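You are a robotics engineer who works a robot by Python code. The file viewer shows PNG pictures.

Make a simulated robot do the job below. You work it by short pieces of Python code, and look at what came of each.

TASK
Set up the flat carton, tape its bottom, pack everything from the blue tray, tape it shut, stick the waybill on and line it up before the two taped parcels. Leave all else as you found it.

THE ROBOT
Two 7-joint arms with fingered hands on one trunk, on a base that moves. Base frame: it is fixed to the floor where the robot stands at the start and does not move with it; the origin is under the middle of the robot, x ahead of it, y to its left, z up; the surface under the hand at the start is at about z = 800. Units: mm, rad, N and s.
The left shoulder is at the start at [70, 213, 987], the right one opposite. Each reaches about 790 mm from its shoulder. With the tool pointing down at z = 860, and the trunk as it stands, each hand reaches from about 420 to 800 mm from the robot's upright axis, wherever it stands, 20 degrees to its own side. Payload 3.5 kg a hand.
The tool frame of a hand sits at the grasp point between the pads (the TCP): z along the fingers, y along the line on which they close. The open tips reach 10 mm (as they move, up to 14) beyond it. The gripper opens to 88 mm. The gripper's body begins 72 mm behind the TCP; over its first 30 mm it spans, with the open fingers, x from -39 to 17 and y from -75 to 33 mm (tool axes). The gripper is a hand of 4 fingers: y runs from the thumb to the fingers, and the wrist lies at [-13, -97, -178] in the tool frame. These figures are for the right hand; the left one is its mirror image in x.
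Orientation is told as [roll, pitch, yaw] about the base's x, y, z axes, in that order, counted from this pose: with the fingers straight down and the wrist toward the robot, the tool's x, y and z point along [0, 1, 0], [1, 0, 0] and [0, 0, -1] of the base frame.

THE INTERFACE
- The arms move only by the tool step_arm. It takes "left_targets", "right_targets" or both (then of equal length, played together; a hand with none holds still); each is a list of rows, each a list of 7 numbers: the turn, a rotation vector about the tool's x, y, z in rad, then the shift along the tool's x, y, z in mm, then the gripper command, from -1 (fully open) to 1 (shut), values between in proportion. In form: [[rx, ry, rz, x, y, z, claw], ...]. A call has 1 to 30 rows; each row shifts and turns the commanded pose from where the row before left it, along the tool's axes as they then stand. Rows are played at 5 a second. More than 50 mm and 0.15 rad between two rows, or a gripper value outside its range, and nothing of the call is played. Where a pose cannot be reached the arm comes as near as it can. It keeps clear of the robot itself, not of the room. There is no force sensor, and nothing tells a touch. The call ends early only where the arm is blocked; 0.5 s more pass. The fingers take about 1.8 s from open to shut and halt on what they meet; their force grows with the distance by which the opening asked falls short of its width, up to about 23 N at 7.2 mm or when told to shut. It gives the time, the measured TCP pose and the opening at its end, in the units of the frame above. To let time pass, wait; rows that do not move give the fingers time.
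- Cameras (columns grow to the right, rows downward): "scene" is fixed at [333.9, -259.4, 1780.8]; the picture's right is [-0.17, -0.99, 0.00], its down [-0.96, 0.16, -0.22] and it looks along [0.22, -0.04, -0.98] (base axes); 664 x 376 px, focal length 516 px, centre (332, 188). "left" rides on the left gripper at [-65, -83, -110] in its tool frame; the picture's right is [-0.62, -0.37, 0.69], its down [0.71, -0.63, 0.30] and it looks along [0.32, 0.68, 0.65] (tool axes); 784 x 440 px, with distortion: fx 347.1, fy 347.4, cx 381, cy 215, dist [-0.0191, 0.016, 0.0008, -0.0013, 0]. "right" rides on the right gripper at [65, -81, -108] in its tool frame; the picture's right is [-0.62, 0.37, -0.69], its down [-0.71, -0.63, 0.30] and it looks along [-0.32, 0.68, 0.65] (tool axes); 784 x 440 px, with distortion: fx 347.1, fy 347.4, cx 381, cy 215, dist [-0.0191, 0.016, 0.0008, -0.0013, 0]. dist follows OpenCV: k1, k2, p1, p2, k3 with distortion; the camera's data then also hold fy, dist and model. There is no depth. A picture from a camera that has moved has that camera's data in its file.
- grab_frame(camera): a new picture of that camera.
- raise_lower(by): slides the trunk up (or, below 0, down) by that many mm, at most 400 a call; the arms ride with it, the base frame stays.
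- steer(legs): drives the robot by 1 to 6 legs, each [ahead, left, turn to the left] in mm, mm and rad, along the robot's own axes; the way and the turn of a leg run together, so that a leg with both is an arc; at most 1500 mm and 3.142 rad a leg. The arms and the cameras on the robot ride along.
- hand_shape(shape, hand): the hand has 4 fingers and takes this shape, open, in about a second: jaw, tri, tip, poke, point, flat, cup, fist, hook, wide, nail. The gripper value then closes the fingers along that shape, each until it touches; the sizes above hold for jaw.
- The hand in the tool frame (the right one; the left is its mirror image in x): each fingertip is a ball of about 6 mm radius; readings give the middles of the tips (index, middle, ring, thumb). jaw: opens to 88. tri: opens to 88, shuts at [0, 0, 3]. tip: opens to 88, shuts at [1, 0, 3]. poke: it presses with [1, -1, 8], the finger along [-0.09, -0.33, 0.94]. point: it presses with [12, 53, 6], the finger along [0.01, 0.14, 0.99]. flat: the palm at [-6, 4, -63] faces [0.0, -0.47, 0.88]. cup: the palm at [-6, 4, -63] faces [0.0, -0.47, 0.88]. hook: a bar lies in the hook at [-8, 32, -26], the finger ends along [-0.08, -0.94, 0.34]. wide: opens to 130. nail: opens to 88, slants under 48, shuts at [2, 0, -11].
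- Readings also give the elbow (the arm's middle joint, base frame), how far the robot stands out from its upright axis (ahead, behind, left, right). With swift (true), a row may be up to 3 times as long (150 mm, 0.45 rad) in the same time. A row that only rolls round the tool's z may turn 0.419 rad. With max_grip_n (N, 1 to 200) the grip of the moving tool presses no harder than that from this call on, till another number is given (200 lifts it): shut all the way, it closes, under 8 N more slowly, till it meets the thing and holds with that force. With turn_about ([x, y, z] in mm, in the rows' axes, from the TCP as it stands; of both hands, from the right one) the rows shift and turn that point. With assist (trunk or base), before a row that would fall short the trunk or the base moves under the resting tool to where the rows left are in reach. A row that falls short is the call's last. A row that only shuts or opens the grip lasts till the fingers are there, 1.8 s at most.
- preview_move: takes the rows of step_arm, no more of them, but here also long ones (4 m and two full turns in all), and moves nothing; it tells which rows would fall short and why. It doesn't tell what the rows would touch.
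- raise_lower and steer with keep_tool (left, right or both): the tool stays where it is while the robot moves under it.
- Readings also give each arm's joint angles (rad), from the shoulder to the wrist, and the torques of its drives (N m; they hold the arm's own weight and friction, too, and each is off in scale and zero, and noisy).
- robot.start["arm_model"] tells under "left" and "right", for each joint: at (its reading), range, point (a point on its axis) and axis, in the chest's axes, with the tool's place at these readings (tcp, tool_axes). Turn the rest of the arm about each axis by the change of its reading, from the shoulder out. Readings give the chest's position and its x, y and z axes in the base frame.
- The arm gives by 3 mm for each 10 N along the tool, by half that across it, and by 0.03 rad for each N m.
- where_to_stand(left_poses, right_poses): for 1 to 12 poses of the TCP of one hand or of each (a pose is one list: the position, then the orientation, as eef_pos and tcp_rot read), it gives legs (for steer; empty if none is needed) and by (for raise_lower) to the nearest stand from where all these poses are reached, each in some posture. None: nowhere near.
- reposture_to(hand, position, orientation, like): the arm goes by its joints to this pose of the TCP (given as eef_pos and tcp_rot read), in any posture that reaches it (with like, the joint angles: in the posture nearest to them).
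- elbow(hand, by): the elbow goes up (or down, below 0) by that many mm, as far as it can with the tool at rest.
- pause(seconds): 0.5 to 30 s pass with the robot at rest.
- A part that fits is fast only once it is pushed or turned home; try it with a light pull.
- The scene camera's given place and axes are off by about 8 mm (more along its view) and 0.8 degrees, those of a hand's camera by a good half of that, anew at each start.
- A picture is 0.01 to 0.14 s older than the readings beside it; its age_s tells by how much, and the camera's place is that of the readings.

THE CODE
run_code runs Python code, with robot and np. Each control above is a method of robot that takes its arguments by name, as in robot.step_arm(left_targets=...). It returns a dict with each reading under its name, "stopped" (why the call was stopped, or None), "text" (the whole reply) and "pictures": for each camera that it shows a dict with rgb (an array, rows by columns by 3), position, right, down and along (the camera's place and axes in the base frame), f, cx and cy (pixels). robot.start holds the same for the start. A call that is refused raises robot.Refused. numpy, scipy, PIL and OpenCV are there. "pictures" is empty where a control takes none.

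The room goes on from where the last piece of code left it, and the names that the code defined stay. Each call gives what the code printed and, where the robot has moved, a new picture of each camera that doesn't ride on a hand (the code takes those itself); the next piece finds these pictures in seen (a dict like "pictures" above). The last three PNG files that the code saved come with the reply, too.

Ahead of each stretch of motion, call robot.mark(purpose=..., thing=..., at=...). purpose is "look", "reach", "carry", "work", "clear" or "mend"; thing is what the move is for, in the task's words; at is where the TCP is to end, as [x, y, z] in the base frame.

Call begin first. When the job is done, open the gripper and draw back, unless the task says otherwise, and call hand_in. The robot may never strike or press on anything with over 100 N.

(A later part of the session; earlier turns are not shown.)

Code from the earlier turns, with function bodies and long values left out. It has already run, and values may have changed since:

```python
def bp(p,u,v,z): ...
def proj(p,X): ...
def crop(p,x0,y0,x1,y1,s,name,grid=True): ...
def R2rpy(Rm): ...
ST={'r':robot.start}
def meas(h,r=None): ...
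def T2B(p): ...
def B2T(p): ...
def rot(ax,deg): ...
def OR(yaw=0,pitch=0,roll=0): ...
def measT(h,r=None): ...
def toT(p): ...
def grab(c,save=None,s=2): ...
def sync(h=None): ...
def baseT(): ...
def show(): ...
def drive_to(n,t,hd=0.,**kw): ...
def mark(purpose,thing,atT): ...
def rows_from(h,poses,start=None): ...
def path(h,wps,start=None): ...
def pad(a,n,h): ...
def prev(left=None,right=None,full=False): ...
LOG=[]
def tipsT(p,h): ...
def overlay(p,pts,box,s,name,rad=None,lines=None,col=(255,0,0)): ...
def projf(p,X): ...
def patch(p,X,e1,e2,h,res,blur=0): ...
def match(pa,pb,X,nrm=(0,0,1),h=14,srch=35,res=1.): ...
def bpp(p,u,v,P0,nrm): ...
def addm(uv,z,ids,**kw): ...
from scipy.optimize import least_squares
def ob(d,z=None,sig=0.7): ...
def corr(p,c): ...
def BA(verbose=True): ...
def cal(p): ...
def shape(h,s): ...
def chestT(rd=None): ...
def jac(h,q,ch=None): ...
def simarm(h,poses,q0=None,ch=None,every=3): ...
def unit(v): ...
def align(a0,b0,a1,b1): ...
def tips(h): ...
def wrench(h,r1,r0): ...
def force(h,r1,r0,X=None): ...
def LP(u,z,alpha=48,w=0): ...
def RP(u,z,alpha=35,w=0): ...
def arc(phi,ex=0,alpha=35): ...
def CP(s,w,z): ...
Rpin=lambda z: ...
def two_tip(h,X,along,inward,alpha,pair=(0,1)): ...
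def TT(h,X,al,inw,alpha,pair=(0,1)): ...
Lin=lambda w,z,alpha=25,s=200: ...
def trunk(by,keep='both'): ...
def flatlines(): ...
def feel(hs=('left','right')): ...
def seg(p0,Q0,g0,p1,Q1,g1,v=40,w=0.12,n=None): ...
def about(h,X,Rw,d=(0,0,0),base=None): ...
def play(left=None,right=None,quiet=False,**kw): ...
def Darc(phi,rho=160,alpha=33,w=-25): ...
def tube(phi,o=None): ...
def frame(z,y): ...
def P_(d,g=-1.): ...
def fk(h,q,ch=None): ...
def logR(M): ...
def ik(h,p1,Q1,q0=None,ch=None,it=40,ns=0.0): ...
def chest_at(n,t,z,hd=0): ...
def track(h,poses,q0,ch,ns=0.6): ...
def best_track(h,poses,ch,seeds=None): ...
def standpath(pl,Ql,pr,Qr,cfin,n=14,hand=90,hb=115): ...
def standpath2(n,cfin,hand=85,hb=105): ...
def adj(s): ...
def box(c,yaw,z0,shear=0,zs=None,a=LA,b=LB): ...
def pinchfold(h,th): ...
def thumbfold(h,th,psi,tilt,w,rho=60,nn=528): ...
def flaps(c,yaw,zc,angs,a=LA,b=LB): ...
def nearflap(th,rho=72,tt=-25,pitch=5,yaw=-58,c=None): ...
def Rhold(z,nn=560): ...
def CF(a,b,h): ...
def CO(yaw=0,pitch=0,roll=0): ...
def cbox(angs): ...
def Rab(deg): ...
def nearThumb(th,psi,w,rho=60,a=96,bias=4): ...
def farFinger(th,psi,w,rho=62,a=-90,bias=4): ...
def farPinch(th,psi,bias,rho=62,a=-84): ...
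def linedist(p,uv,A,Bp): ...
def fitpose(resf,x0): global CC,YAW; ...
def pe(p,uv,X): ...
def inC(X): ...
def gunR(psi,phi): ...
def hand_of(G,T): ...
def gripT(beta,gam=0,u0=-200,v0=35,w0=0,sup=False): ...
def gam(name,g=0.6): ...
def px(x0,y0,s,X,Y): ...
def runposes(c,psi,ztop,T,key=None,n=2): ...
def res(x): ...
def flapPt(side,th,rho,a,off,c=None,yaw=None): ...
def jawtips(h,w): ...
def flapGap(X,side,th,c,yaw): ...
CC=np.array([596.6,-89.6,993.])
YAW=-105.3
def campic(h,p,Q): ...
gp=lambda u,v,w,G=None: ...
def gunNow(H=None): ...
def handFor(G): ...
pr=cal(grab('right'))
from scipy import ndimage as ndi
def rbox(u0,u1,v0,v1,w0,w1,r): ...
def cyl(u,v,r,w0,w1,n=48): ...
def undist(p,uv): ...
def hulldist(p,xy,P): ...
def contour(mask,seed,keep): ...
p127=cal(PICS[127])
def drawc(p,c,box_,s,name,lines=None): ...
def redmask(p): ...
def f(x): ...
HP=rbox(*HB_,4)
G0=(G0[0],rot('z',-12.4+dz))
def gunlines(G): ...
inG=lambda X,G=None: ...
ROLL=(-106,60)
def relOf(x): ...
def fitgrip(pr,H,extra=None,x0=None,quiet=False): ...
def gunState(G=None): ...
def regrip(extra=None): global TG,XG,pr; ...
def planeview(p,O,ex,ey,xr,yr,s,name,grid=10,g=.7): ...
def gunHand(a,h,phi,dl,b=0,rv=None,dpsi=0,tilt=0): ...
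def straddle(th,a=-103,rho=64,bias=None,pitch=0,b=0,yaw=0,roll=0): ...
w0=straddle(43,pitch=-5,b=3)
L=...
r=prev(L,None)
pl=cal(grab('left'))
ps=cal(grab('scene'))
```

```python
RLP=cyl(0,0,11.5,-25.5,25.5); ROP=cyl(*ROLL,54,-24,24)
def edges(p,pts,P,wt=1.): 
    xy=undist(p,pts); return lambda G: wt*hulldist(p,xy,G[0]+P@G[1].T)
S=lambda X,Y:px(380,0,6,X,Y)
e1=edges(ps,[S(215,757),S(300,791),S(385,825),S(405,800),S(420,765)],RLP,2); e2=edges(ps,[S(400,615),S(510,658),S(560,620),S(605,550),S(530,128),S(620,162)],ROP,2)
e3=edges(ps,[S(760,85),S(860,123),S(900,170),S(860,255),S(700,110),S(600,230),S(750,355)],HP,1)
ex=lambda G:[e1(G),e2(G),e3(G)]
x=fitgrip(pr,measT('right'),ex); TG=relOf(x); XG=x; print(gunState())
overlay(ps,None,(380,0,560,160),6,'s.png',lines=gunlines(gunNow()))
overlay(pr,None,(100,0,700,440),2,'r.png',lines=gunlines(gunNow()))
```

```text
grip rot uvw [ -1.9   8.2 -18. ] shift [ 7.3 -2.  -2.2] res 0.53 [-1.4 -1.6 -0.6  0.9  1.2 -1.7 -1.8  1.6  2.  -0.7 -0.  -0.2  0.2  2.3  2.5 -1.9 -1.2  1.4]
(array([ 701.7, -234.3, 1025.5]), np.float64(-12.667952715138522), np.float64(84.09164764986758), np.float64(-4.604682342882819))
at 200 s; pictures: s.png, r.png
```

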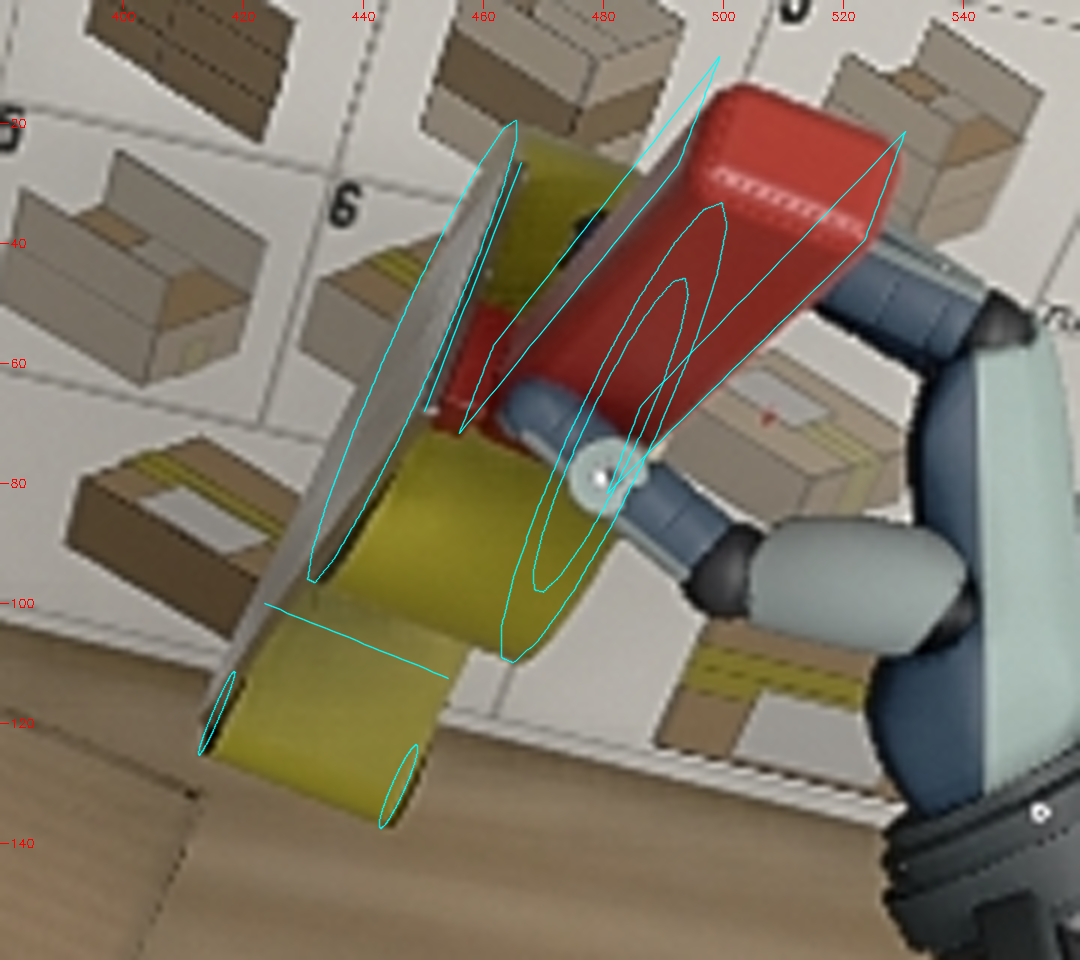

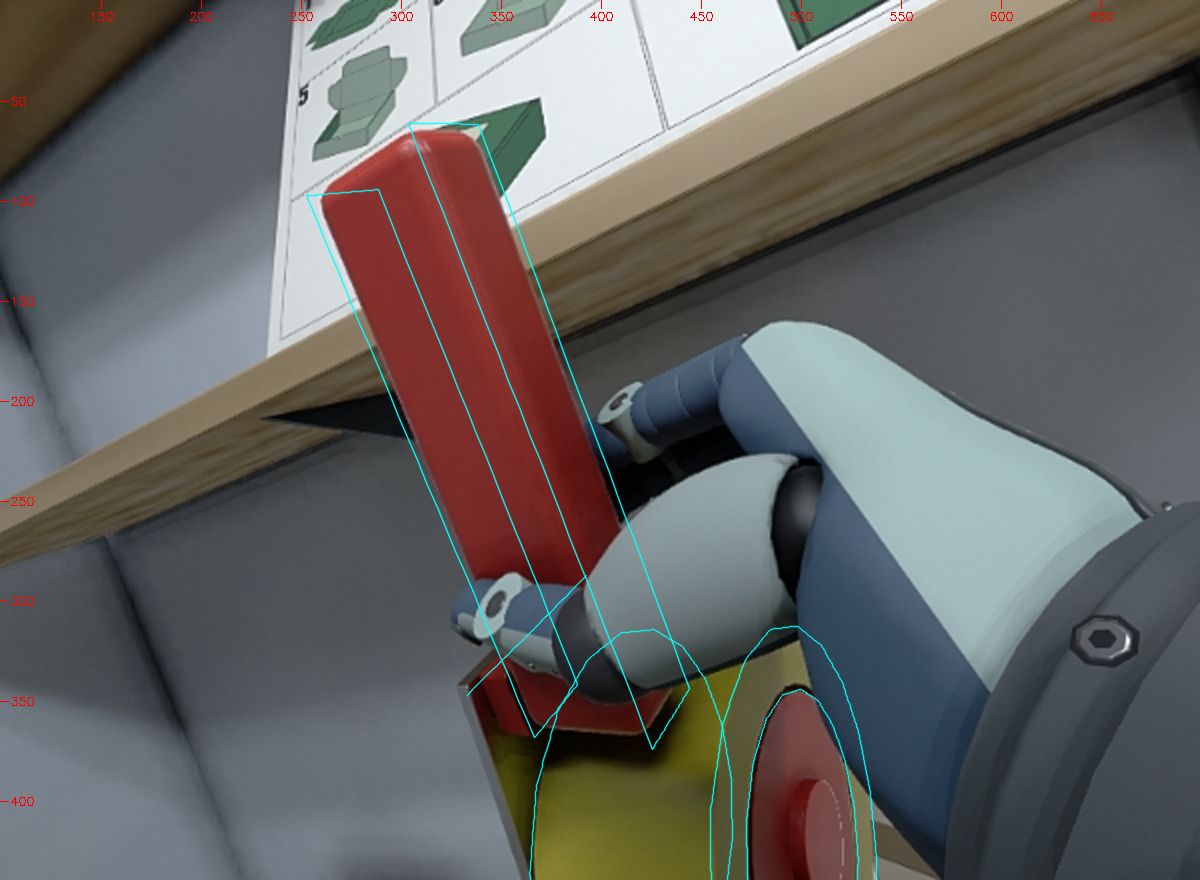

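```python
print(inC(gunNow()[0]))
w1=gunHand(168,15,83,-19,b=45,tilt=2); w2=gunHand(158,-45,82,-19,b=0,tilt=2)
print(gunState(gunNow((w2['p'],w2['R']))))
R=path('right',[dict(**w1,v=20),dict(**w2,v=16)])
r=prev(None,R)
if 'every row is in reach' in r:
    mark('carry','tape gun to the far wall of the carton',w2['p'])
    play(None,R); regrip(); print(inC(gunNow()[0]))
    ps=cal(grab('scene')); overlay(ps,None,(300,0,480,160),6,'s.png',lines=gunlines(gunNow())+[[CF(131,0,0),CF(-131,0,0)]]); crop(ps,300,0,480,160,6,'s2.png')
```

```text
[139.5 111.8  32.5]
(array([ 752.2, -132.3,  947.9]), np.float64(-15.237173701038762), np.float64(81.03584855045904), np.float64(-1.9671992633237643))
every row is in reach
right fingertips at the last pose, as now bent (base frame): [[678.0, -376.0, 1169.0], [679.0, -380.0, 1157.0], [678.0, -385.0, 1143.0], [656.0, -363.0, 1151.0]]
left [ 500.9  -64.5 1000.8] rpy [   0.4    0.5 -105.3] w 29.4 jaw elb [ 330.5  144.4 1354.5]  err [ 3.6 -2.1  6.3] [ 0.4 -0.5 -0. ]
right [ 750.6 -134.4 1159.7] rpy [ 84.5 -28.5 -16.9] w 11.4 jaw elb [ 373.6 -451.7 1110.3]  err [-1.1 -0.3  0.8] [ 0.2 -0.1 -0.1]
t 203.2 base [27.277, -195.518, -0.002] chest z 1213.8 stopped None
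grip rot uvw [ -0.2  10.4 -16.6] shift [ 5.5 -1.4 -2.5] res 0.47 
roller [ 758.9 -124.3  950.8] psi -16.1 phi 79.5 tilt -4.7
[165.7  -9.4 -42.2]
at 203 s; pictures: scene, s.png, s2.png
```

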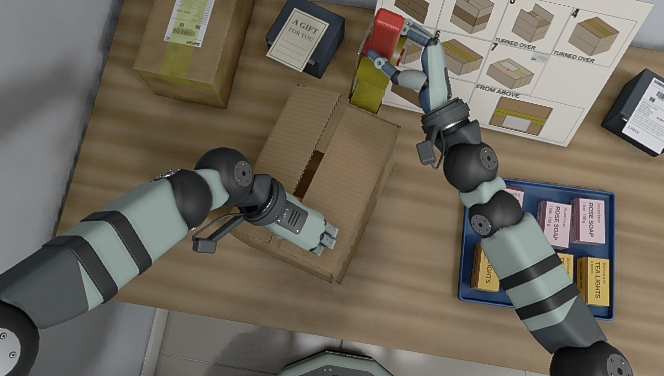

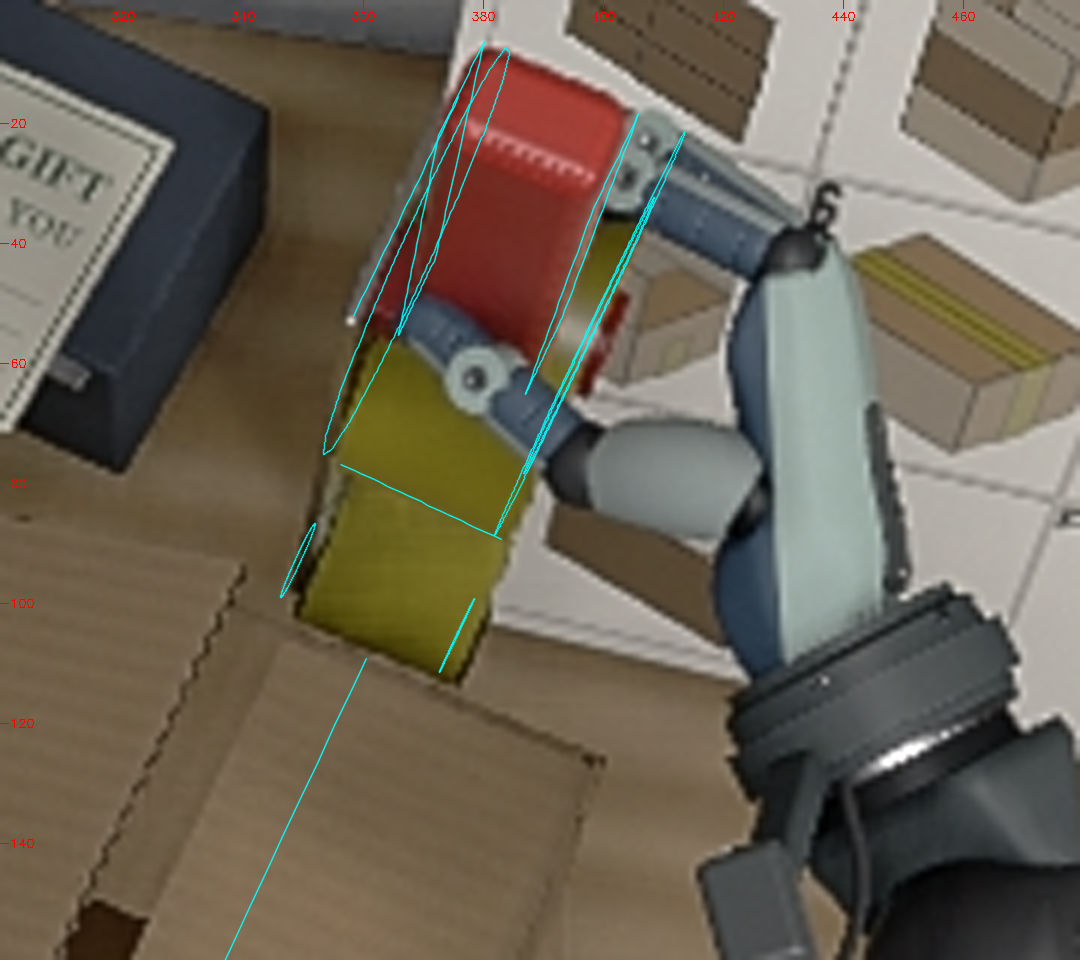

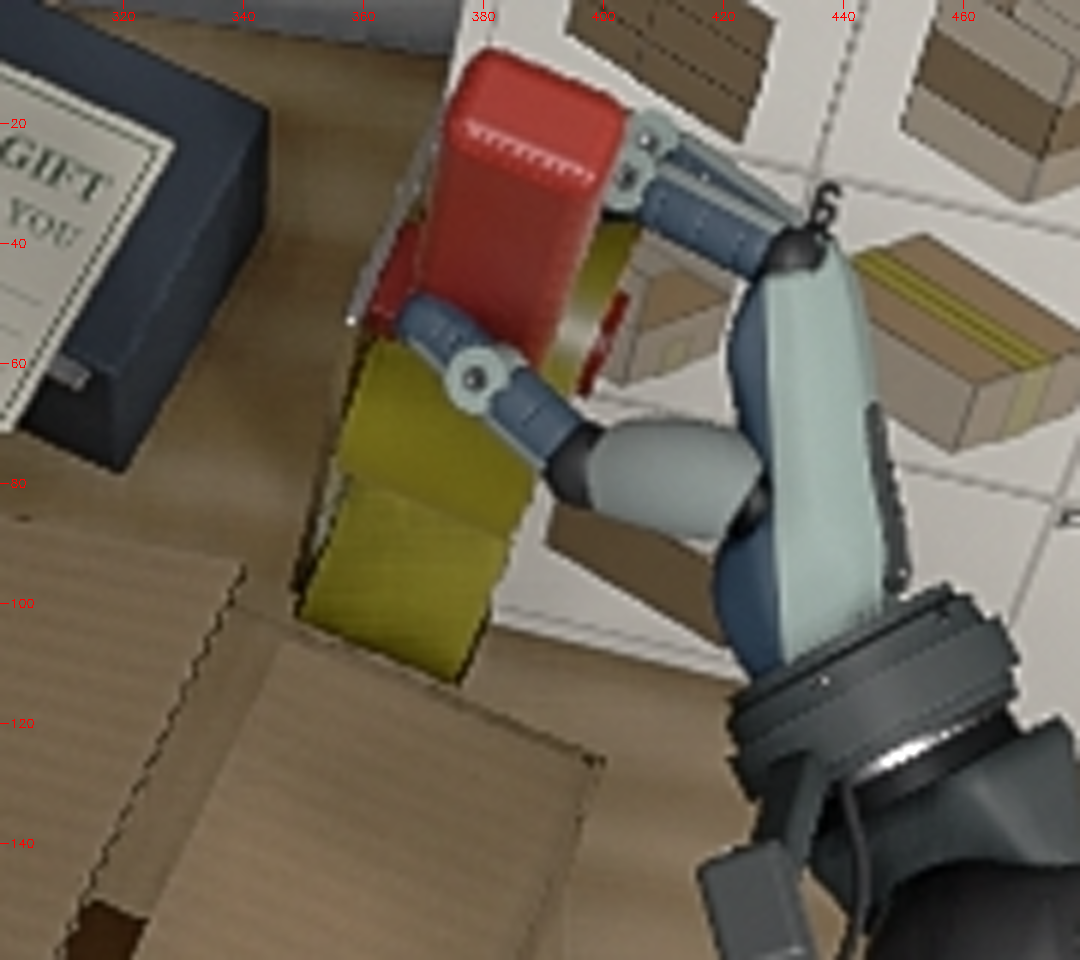

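```python
print(inC(tips('left'))); feel(['left'])
pl=cal(grab('left','l.png')); crop(ps,200,60,440,310,4,'s.png'); crop(pr,0,0,784,440,2,'r.png')
```

```text
[[-104.3   17.4    5.7]
 [ -89.5   22.5    6.1]
 [ -76.1   28.4    7.4]
 [ -99.   -15.9    6. ]]
left F [  0.6   2.7 -15.2] tips [491.4 -78.9 998.7] [504.4 -87.7 999.1] [ 515.7  -96.9 1000.4] [505.3 -48.2 999. ]
at 203 s; pictures: l.png, s.png, r.png
```

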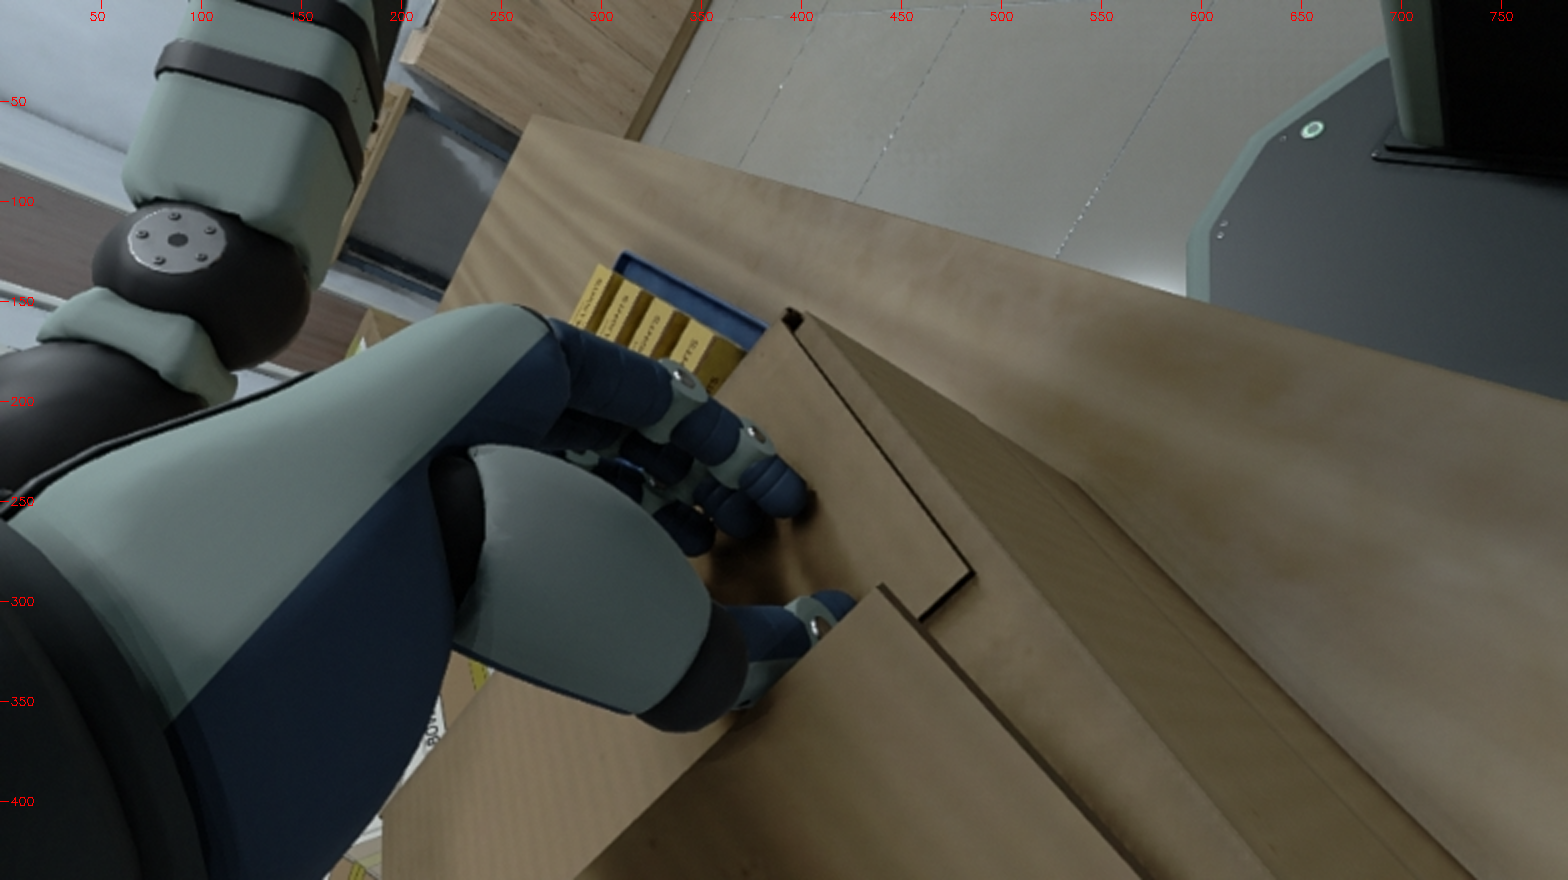

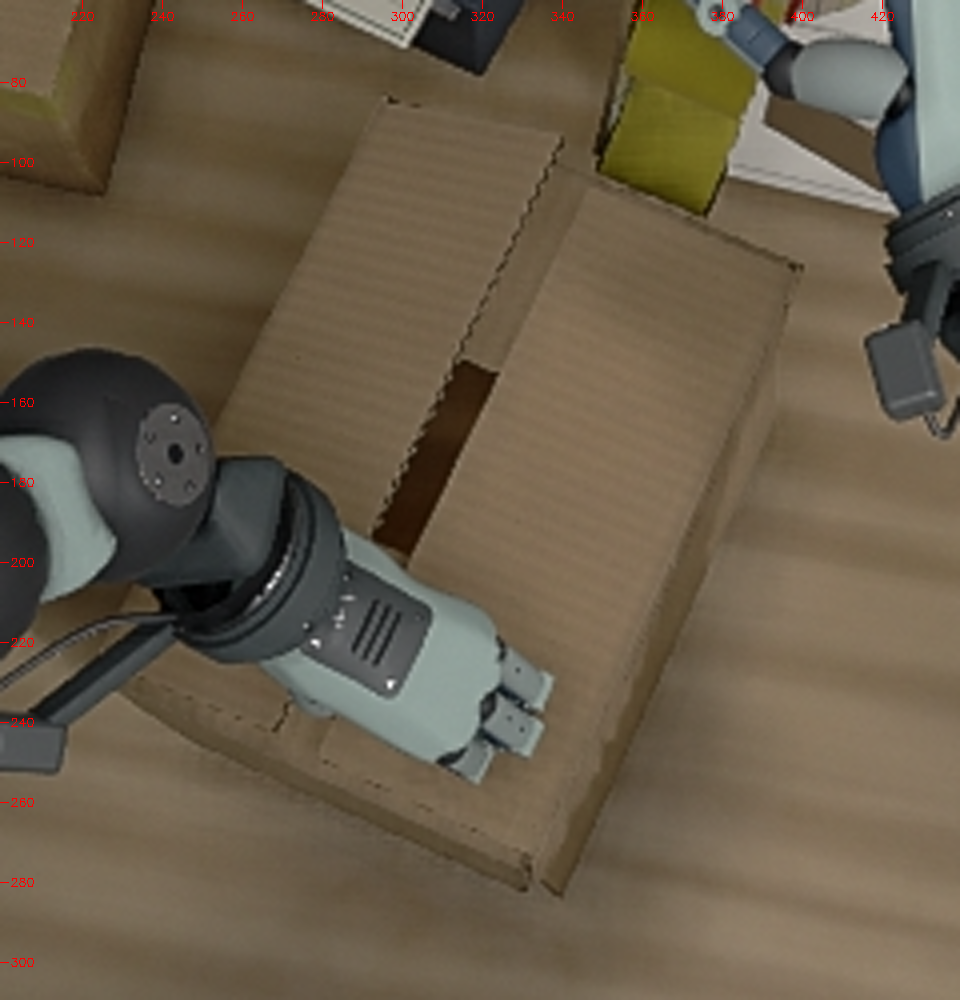

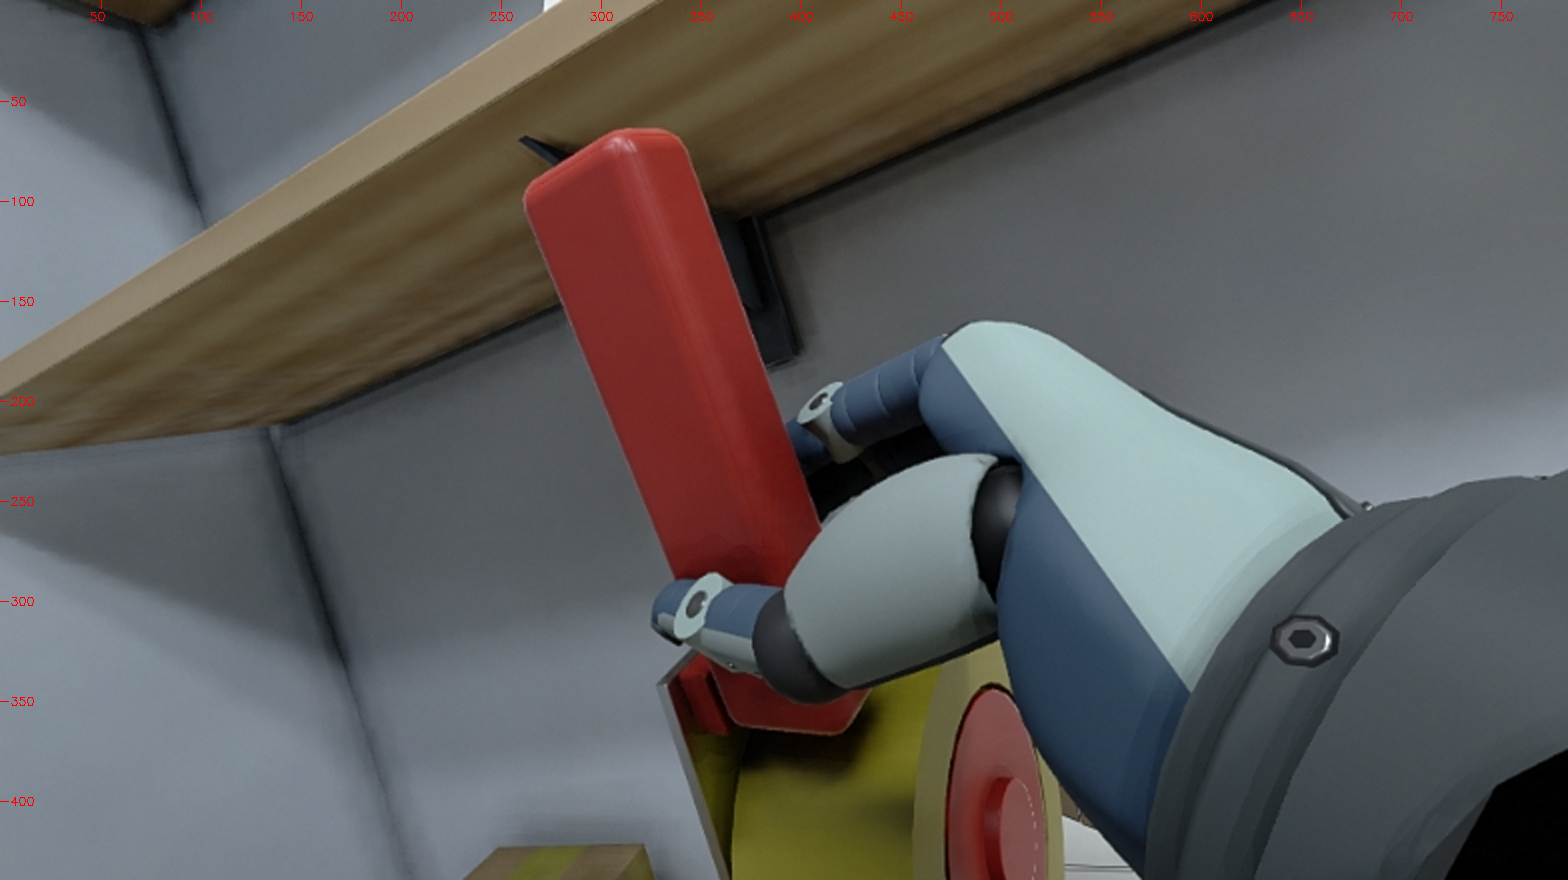

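```python
S=lambda X,Y:px(200,60,4,X,Y)
print('top',[inC(bp(ps,*S(*q),993)) for q in ((388,100),(800,268),(530,855),(122,695))])
print('feet',[inC(bp(ps,*S(*q),800)) for q in ((560,895),(528,888),(775,430),(205,745))])
print('left cam',inC(bp(pl,*px(0,0,2,792,312),993)),inC(bp(pl,*px(0,0,2,973,573),993)),inC(bp(pl,*px(0,0,2,1085,488),800)),inC(bp(pl,*px(0,0,2,1475,878),800)))
```

```text
top [array([ 127.4, -112.5,    0. ]), array([129.6,  68.5,   0. ]), array([-126.2,   65.9,    0. ]), array([-135.4, -100.3,    0. ])]
feet [array([-124.7,   80. , -193. ]), array([-127.9,   65.2, -193. ]), array([ 122.9,   84.1, -193. ]), array([-130.2, -101.1, -193. ])]
left cam [-131.7   64.4    0. ] [-128.5  -23.7    0. ] [-133.9   62.3 -193. ] [-133.5  -99.2 -193. ]
at 203 s; pictures: none, as the robot has not moved
```

```python
mark('mend','hold on the long bottom flaps',CF(-103,-10,85))
L=path('left',[dict(p=CF(-103,12,6),g=1-2*33/88,n=2),dict(p=CF(-103,18,30),n=2),dict(p=CF(-103,12,62),n=2),dict(p=CF(-103,-8,88),R=CO(0,-3),n=2),dict(g=-1,n=1)])
play(L)
ps=cal(grab('scene')); pl=cal(grab('left','l.png')); crop(ps,200,60,440,310,4,'s.png'); regrip(); print(inC(gunNow()[0]))
```

```text
left [ 499.1  -52.8 1078.5] rpy [   0.3   -2.9 -105. ] w 87.9 jaw elb [ 292.6  163.  1382.8]  err [-0.3  1.9 -2.5] [ 0.1 -0.3  0.3]
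right [ 751.8 -131.8 1159.4] rpy [ 84.2 -28.5 -16.9] w 11.4 jaw elb [ 373.6 -451.7 1110.3]  err [0.1 2.3 0.5] [ 0.  -0.  -0.1]
t 207.1 base [27.277, -195.518, -0.002] chest z 1212.8 stopped None
grip rot uvw [  0.4  10.1 -17.8] shift [ 6.8 -0.2 -2.2] res 0.45 
roller [ 757.5 -122.3  949.9] psi -16.9 phi 80.7 tilt -4.5
[163.9 -10.9 -43.1]
at 207 s; pictures: scene, l.png, s.png
```

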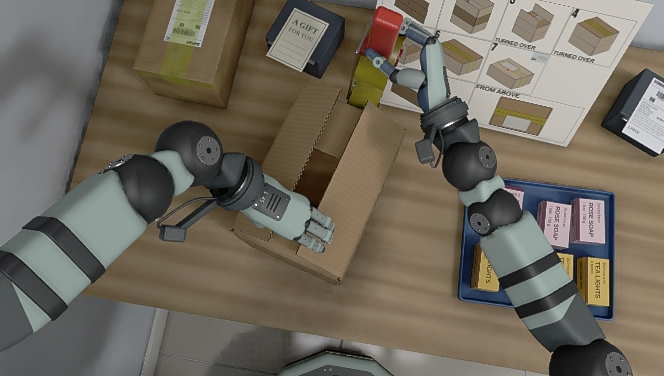

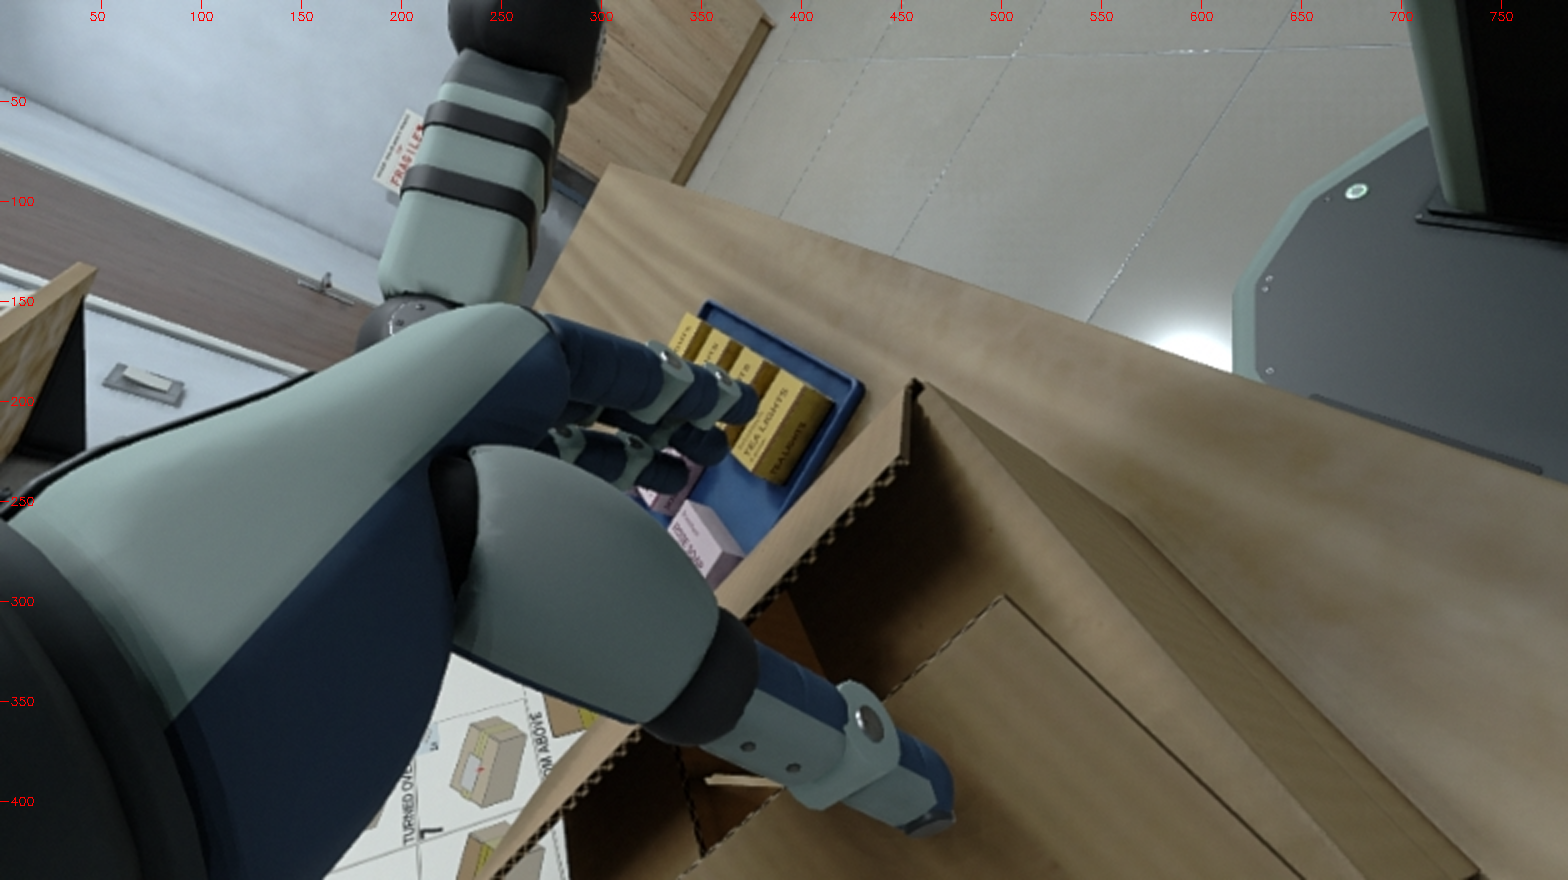

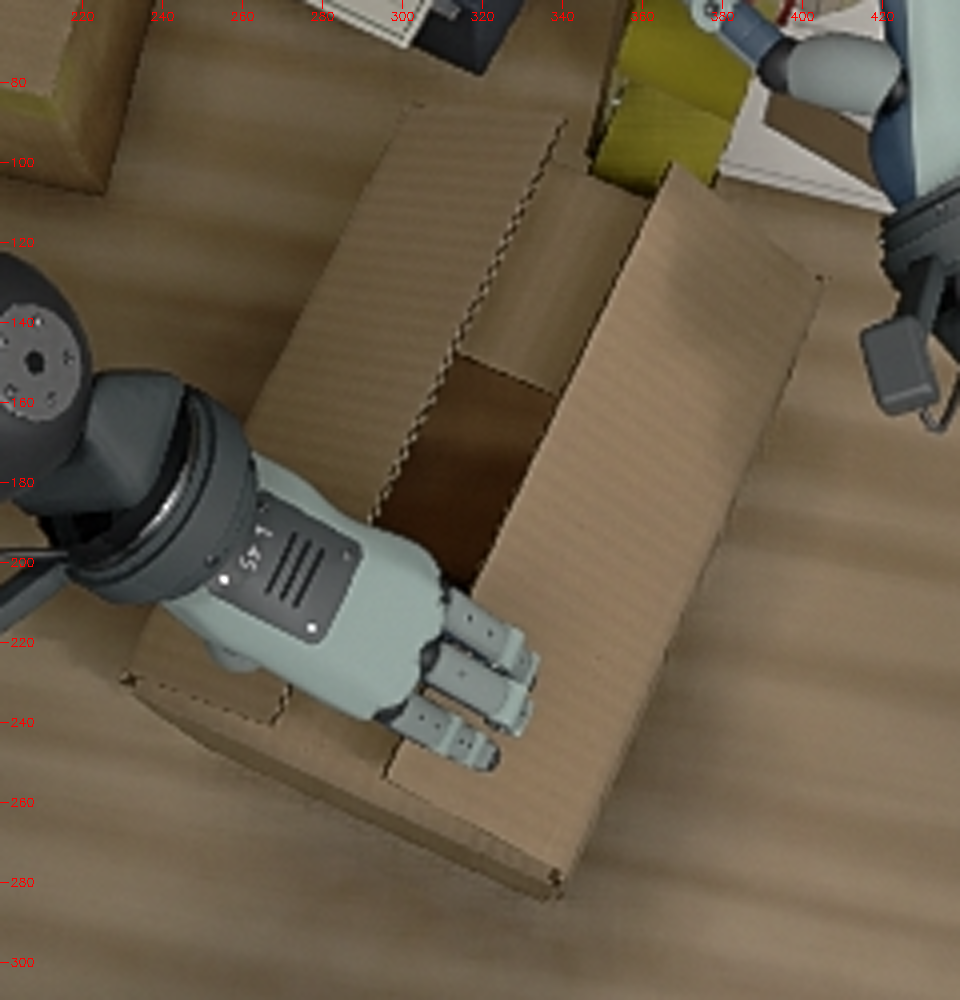

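```python
S=lambda X,Y:px(200,60,4,X,Y)
def fitcorners(ps,uvs,z=993,la=129.5,lb=89.5):
    """uvs: far-left, far-right, near-right, near-left top corners (a+,b-),(a+,b+),(a-,b+),(a-,b-); None if hidden"""
    sg=[(1,-1),(1,1),(-1,1),(-1,-1)]
    global CC,YAW
    P=[(bp(ps,*q,z)[:2],np.array([s[1]*lb,s[0]*la])) for q,s in zip(uvs,sg) if q is not None]
    f=lambda x:np.concatenate([x[:2]+rot('z',x[2])[:2,:2]@m-p for p,m in P]); s=least_squares(f,[CC[0],CC[1],YAW]); CC=np.array([s.x[0],s.x[1],z]); YAW=s.x[2]; print('CC',CC,'YAW',round(YAW,1),'res',s.fun)
fitcorners(ps,[S(418,104),S(821,279),S(556,879),S(128,680)])
print(inC(tips('left')))
gL=1-2*68/88
L=path('left',[dict(p=CF(-103,1,76),R=CO(0,-4),g=gL,n=3),dict(p=CF(-103,1,45),R=CO(0,-2),n=3),dict(p=CF(-103,0,15),R=CO(0,0),n=3),dict(p=CF(-103,0,1),n=2)])
mark('work','hold both long bottom flaps shut',L[-1][0])
r0L=ST['r']; r0=r0L
play(L); feel(['left']); print(inC(tips('left')))
ps=cal(grab('scene')); pl=cal(grab('left','l.png')); overlay(ps,None,(200,60,440,310),4,'s.png',lines=[[CF(131,0,0),CF(-131,0,0)]])
```

```text
CC [599.6 -78.7 993. ] YAW -105.4 res [-1.1  0.2  0.4 -0.7  0.7  0.3  0.1  0.3]
[[-108.8   50.9   86.3]
 [ -94.4   50.5   84.3]
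 [ -80.7   51.5   87.9]
 [-104.1  -48.6   82.8]]
left [ 501.6  -52.8 1001.8] rpy [   0.5   -0.2 -105.7] w 65.6 jaw elb [ 323.8  146.5 1356.6]  err [ 1.3 -1.5  7.8] [-0.3 -0.4 -0.2]
right [ 750.7 -132.5 1159.6] rpy [ 84.3 -28.6 -16.9] w 11.4 jaw elb [ 374.7 -448.3 1111.9]  err [-1.   1.6  0.7] [ 0.1 -0.2 -0.1]
t 209.8 base [27.183, -195.551, -0.002] chest z 1214.2 stopped None
left F [  0.8   0.9 -15.4] tips [486.6 -90.6 999.7] [499.5 -91.3 999.7] [ 512.8  -98.2 1001.4] [513.4 -13.9 999.4]
[[-105.7   41.5    6.7]
 [ -93.1   38.7    6.7]
 [ -78.4   41.9    8.4]
 [-100.4  -39.6    6.4]]
at 210 s; pictures: scene, l.png, s.png
```

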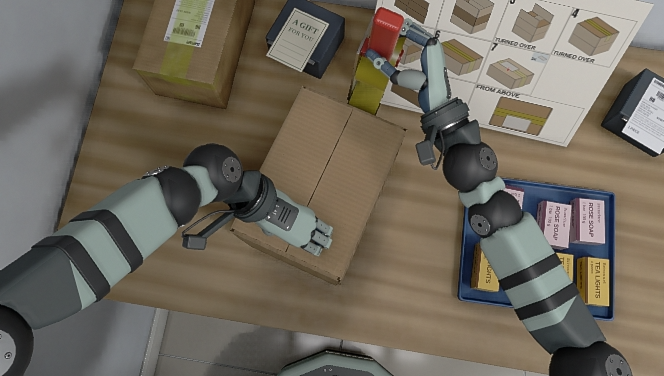

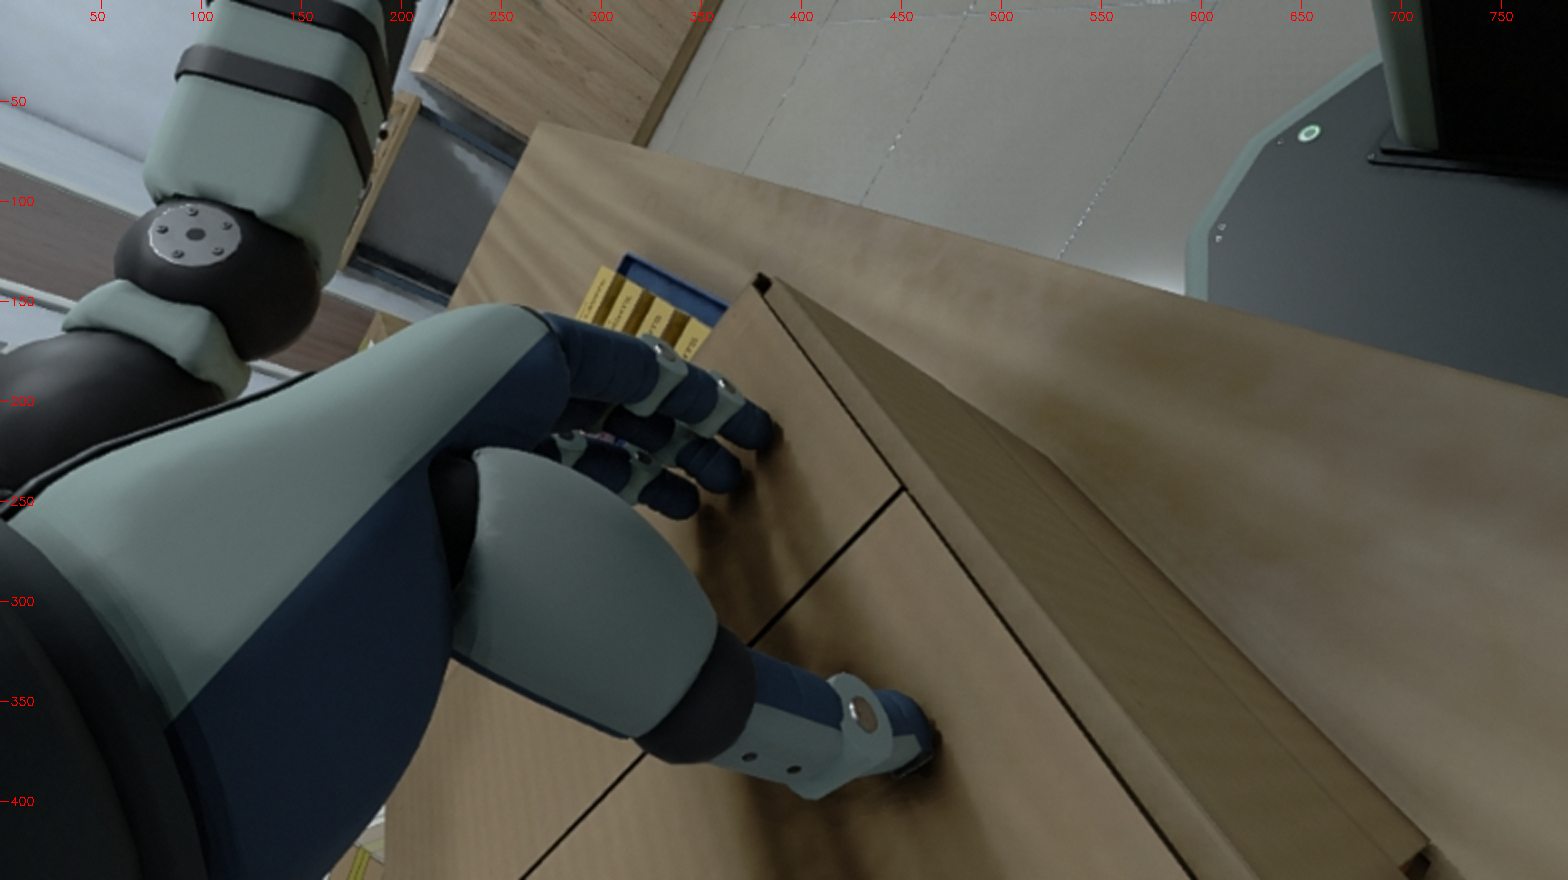

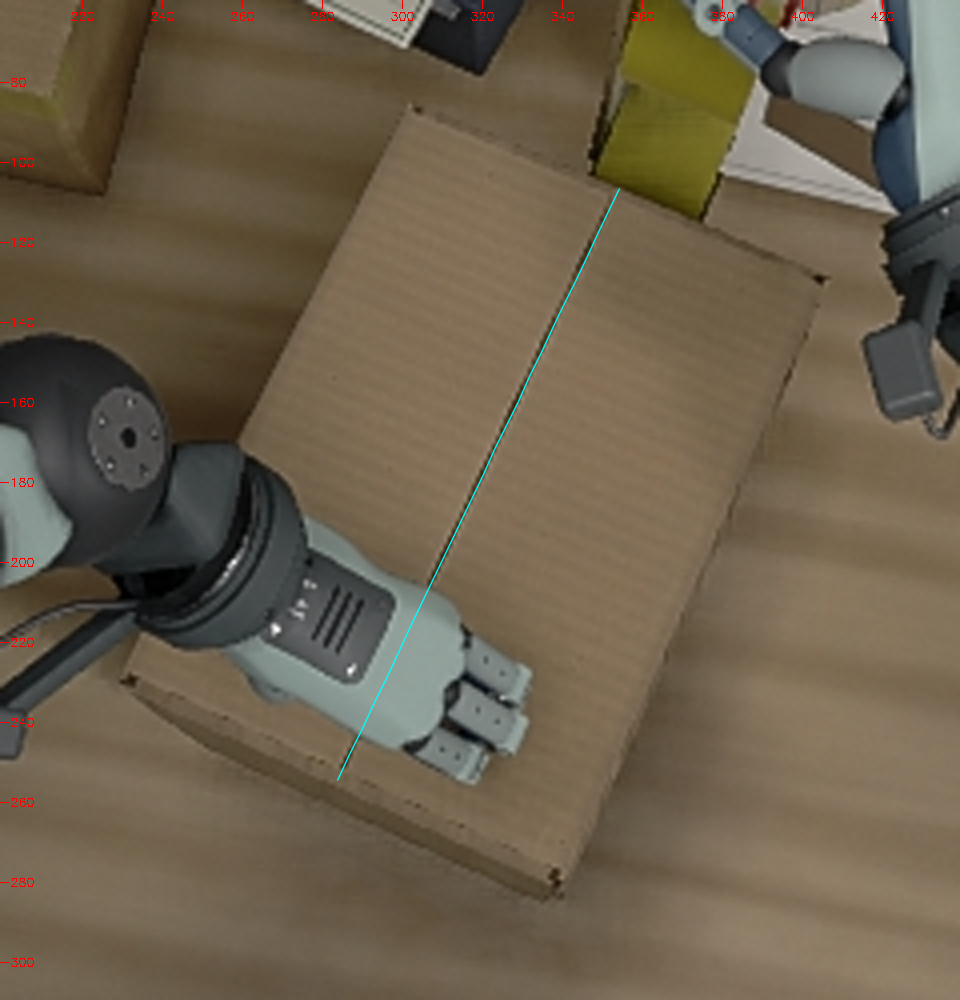

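```python
fitcorners(ps,[S(416,107),S(821,279),S(556,879),S(129,681)])
regrip(); print(inC(gunNow()[0]))
crop(ps,330,50,400,130,12,'s.png'); gam('s.png',.8)
print([inC(bp(ps,*S(*q),957)) for q in ((597,178),(703,219))])
```

```text
CC [599.1 -78.7 993. ] YAW -105.3 res [-0.3 -0.   0.2 -0.5  0.4 -0.  -0.3  0.5]
grip rot uvw [ -0.9  10.2 -17.8] shift [ 6.1 -0.8 -2.1] res 0.48 
roller [ 755.5 -123.7  950.4] psi -15.7 phi 80.6 tilt -4.2
[162.7   2.2 -42.6]
[array([146., -15., -36.]), array([147.5,  33.1, -36. ])]
at 210 s; pictures: s.png
```

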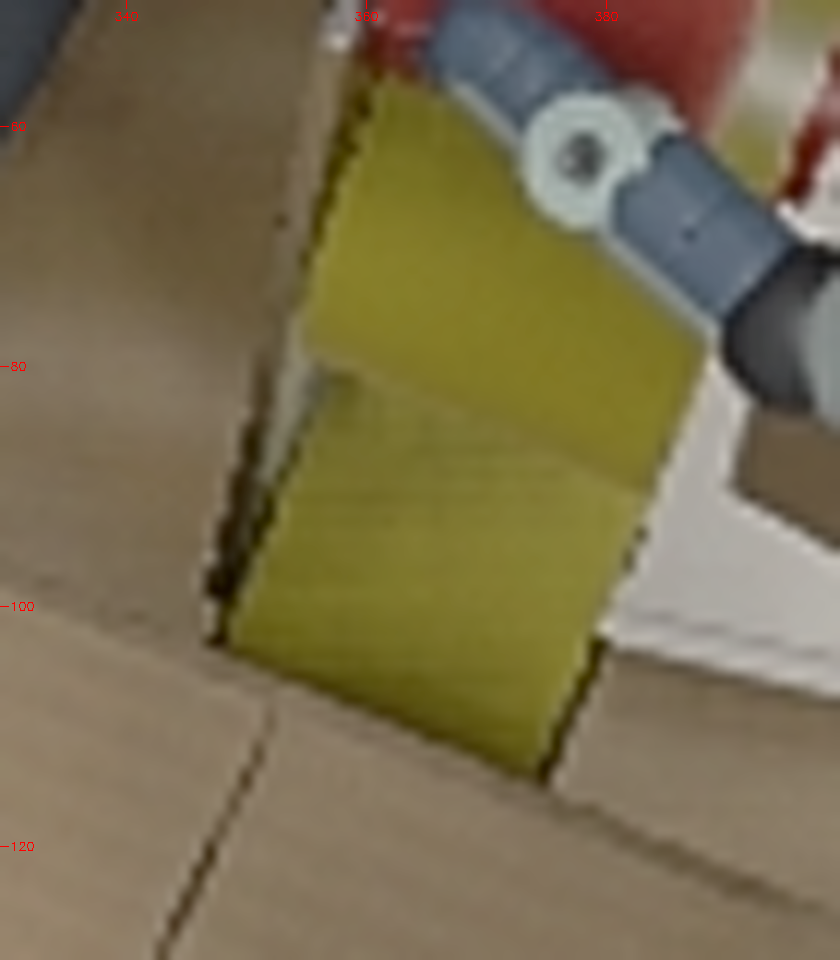

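```python
def subedge(row,u0,sgn=1):
    g=np.abs(np.gradient(row,axis=0)).sum(1); k=u0-3+np.argmax(g[u0-3:u0+4]); return k
def hubpts(p,G):
    m=redmask(p); lab,n=ndi.label(m); uv=proj(p,np.array([gp(ROLL[0]-0,ROLL[1]-22,24,G)]))[0]
    yy,xx=np.nonzero(m); sel=(yy>335)&(xx>445); 
    if sel.sum()<50: return np.zeros((0,2))
    k=np.bincount(lab[yy[sel],xx[sel]]).argmax(); out=[]
    rows=np.nonzero((lab==k).any(1))[0]
    for v in rows[12:-2:4]:
        u=np.nonzero(lab[v]==k)[0].min(); out.append((u-.5,v))
    return np.array(out)
HUBP=cyl(*ROLL,36.5,23.9,24)
for p,G in ((p127,G0),):
    h=hubpts(p,G); print(np.round(hulldist(p,undist(p,h),G[0]+HUBP@G[1].T),1))
h=hubpts(pr,gunNow()); print(np.round(edges(pr,h,HUBP)(gunNow()),1))
overlay(p127,None,(280,240,560,440),4,'a.png',lines=gunlines(G0))
overlay(pr,None,(280,240,560,440),4,'b.png',lines=gunlines(gunNow())); gam('b.png')
```

```text
[-25.1 -33.3 -24.1 -15.8  -6.3  -2.7  -3.1  -3.2  -3.3  -3.1  -2.9  -3.4  -2.9  -3.   -3.   -2.6  -2.1  -1.9  -2.   -1.7]
[-0.3 -1.3 -0.9 -1.4 -1.6 -1.7 -1.6 -2.5 -2.2 -1.9 -2.5 -2.  -2.4 -2.8 -3.  -3.2 -3.4 -3.4 -3.5 -3.4]
at 210 s; pictures: a.png, b.png
```

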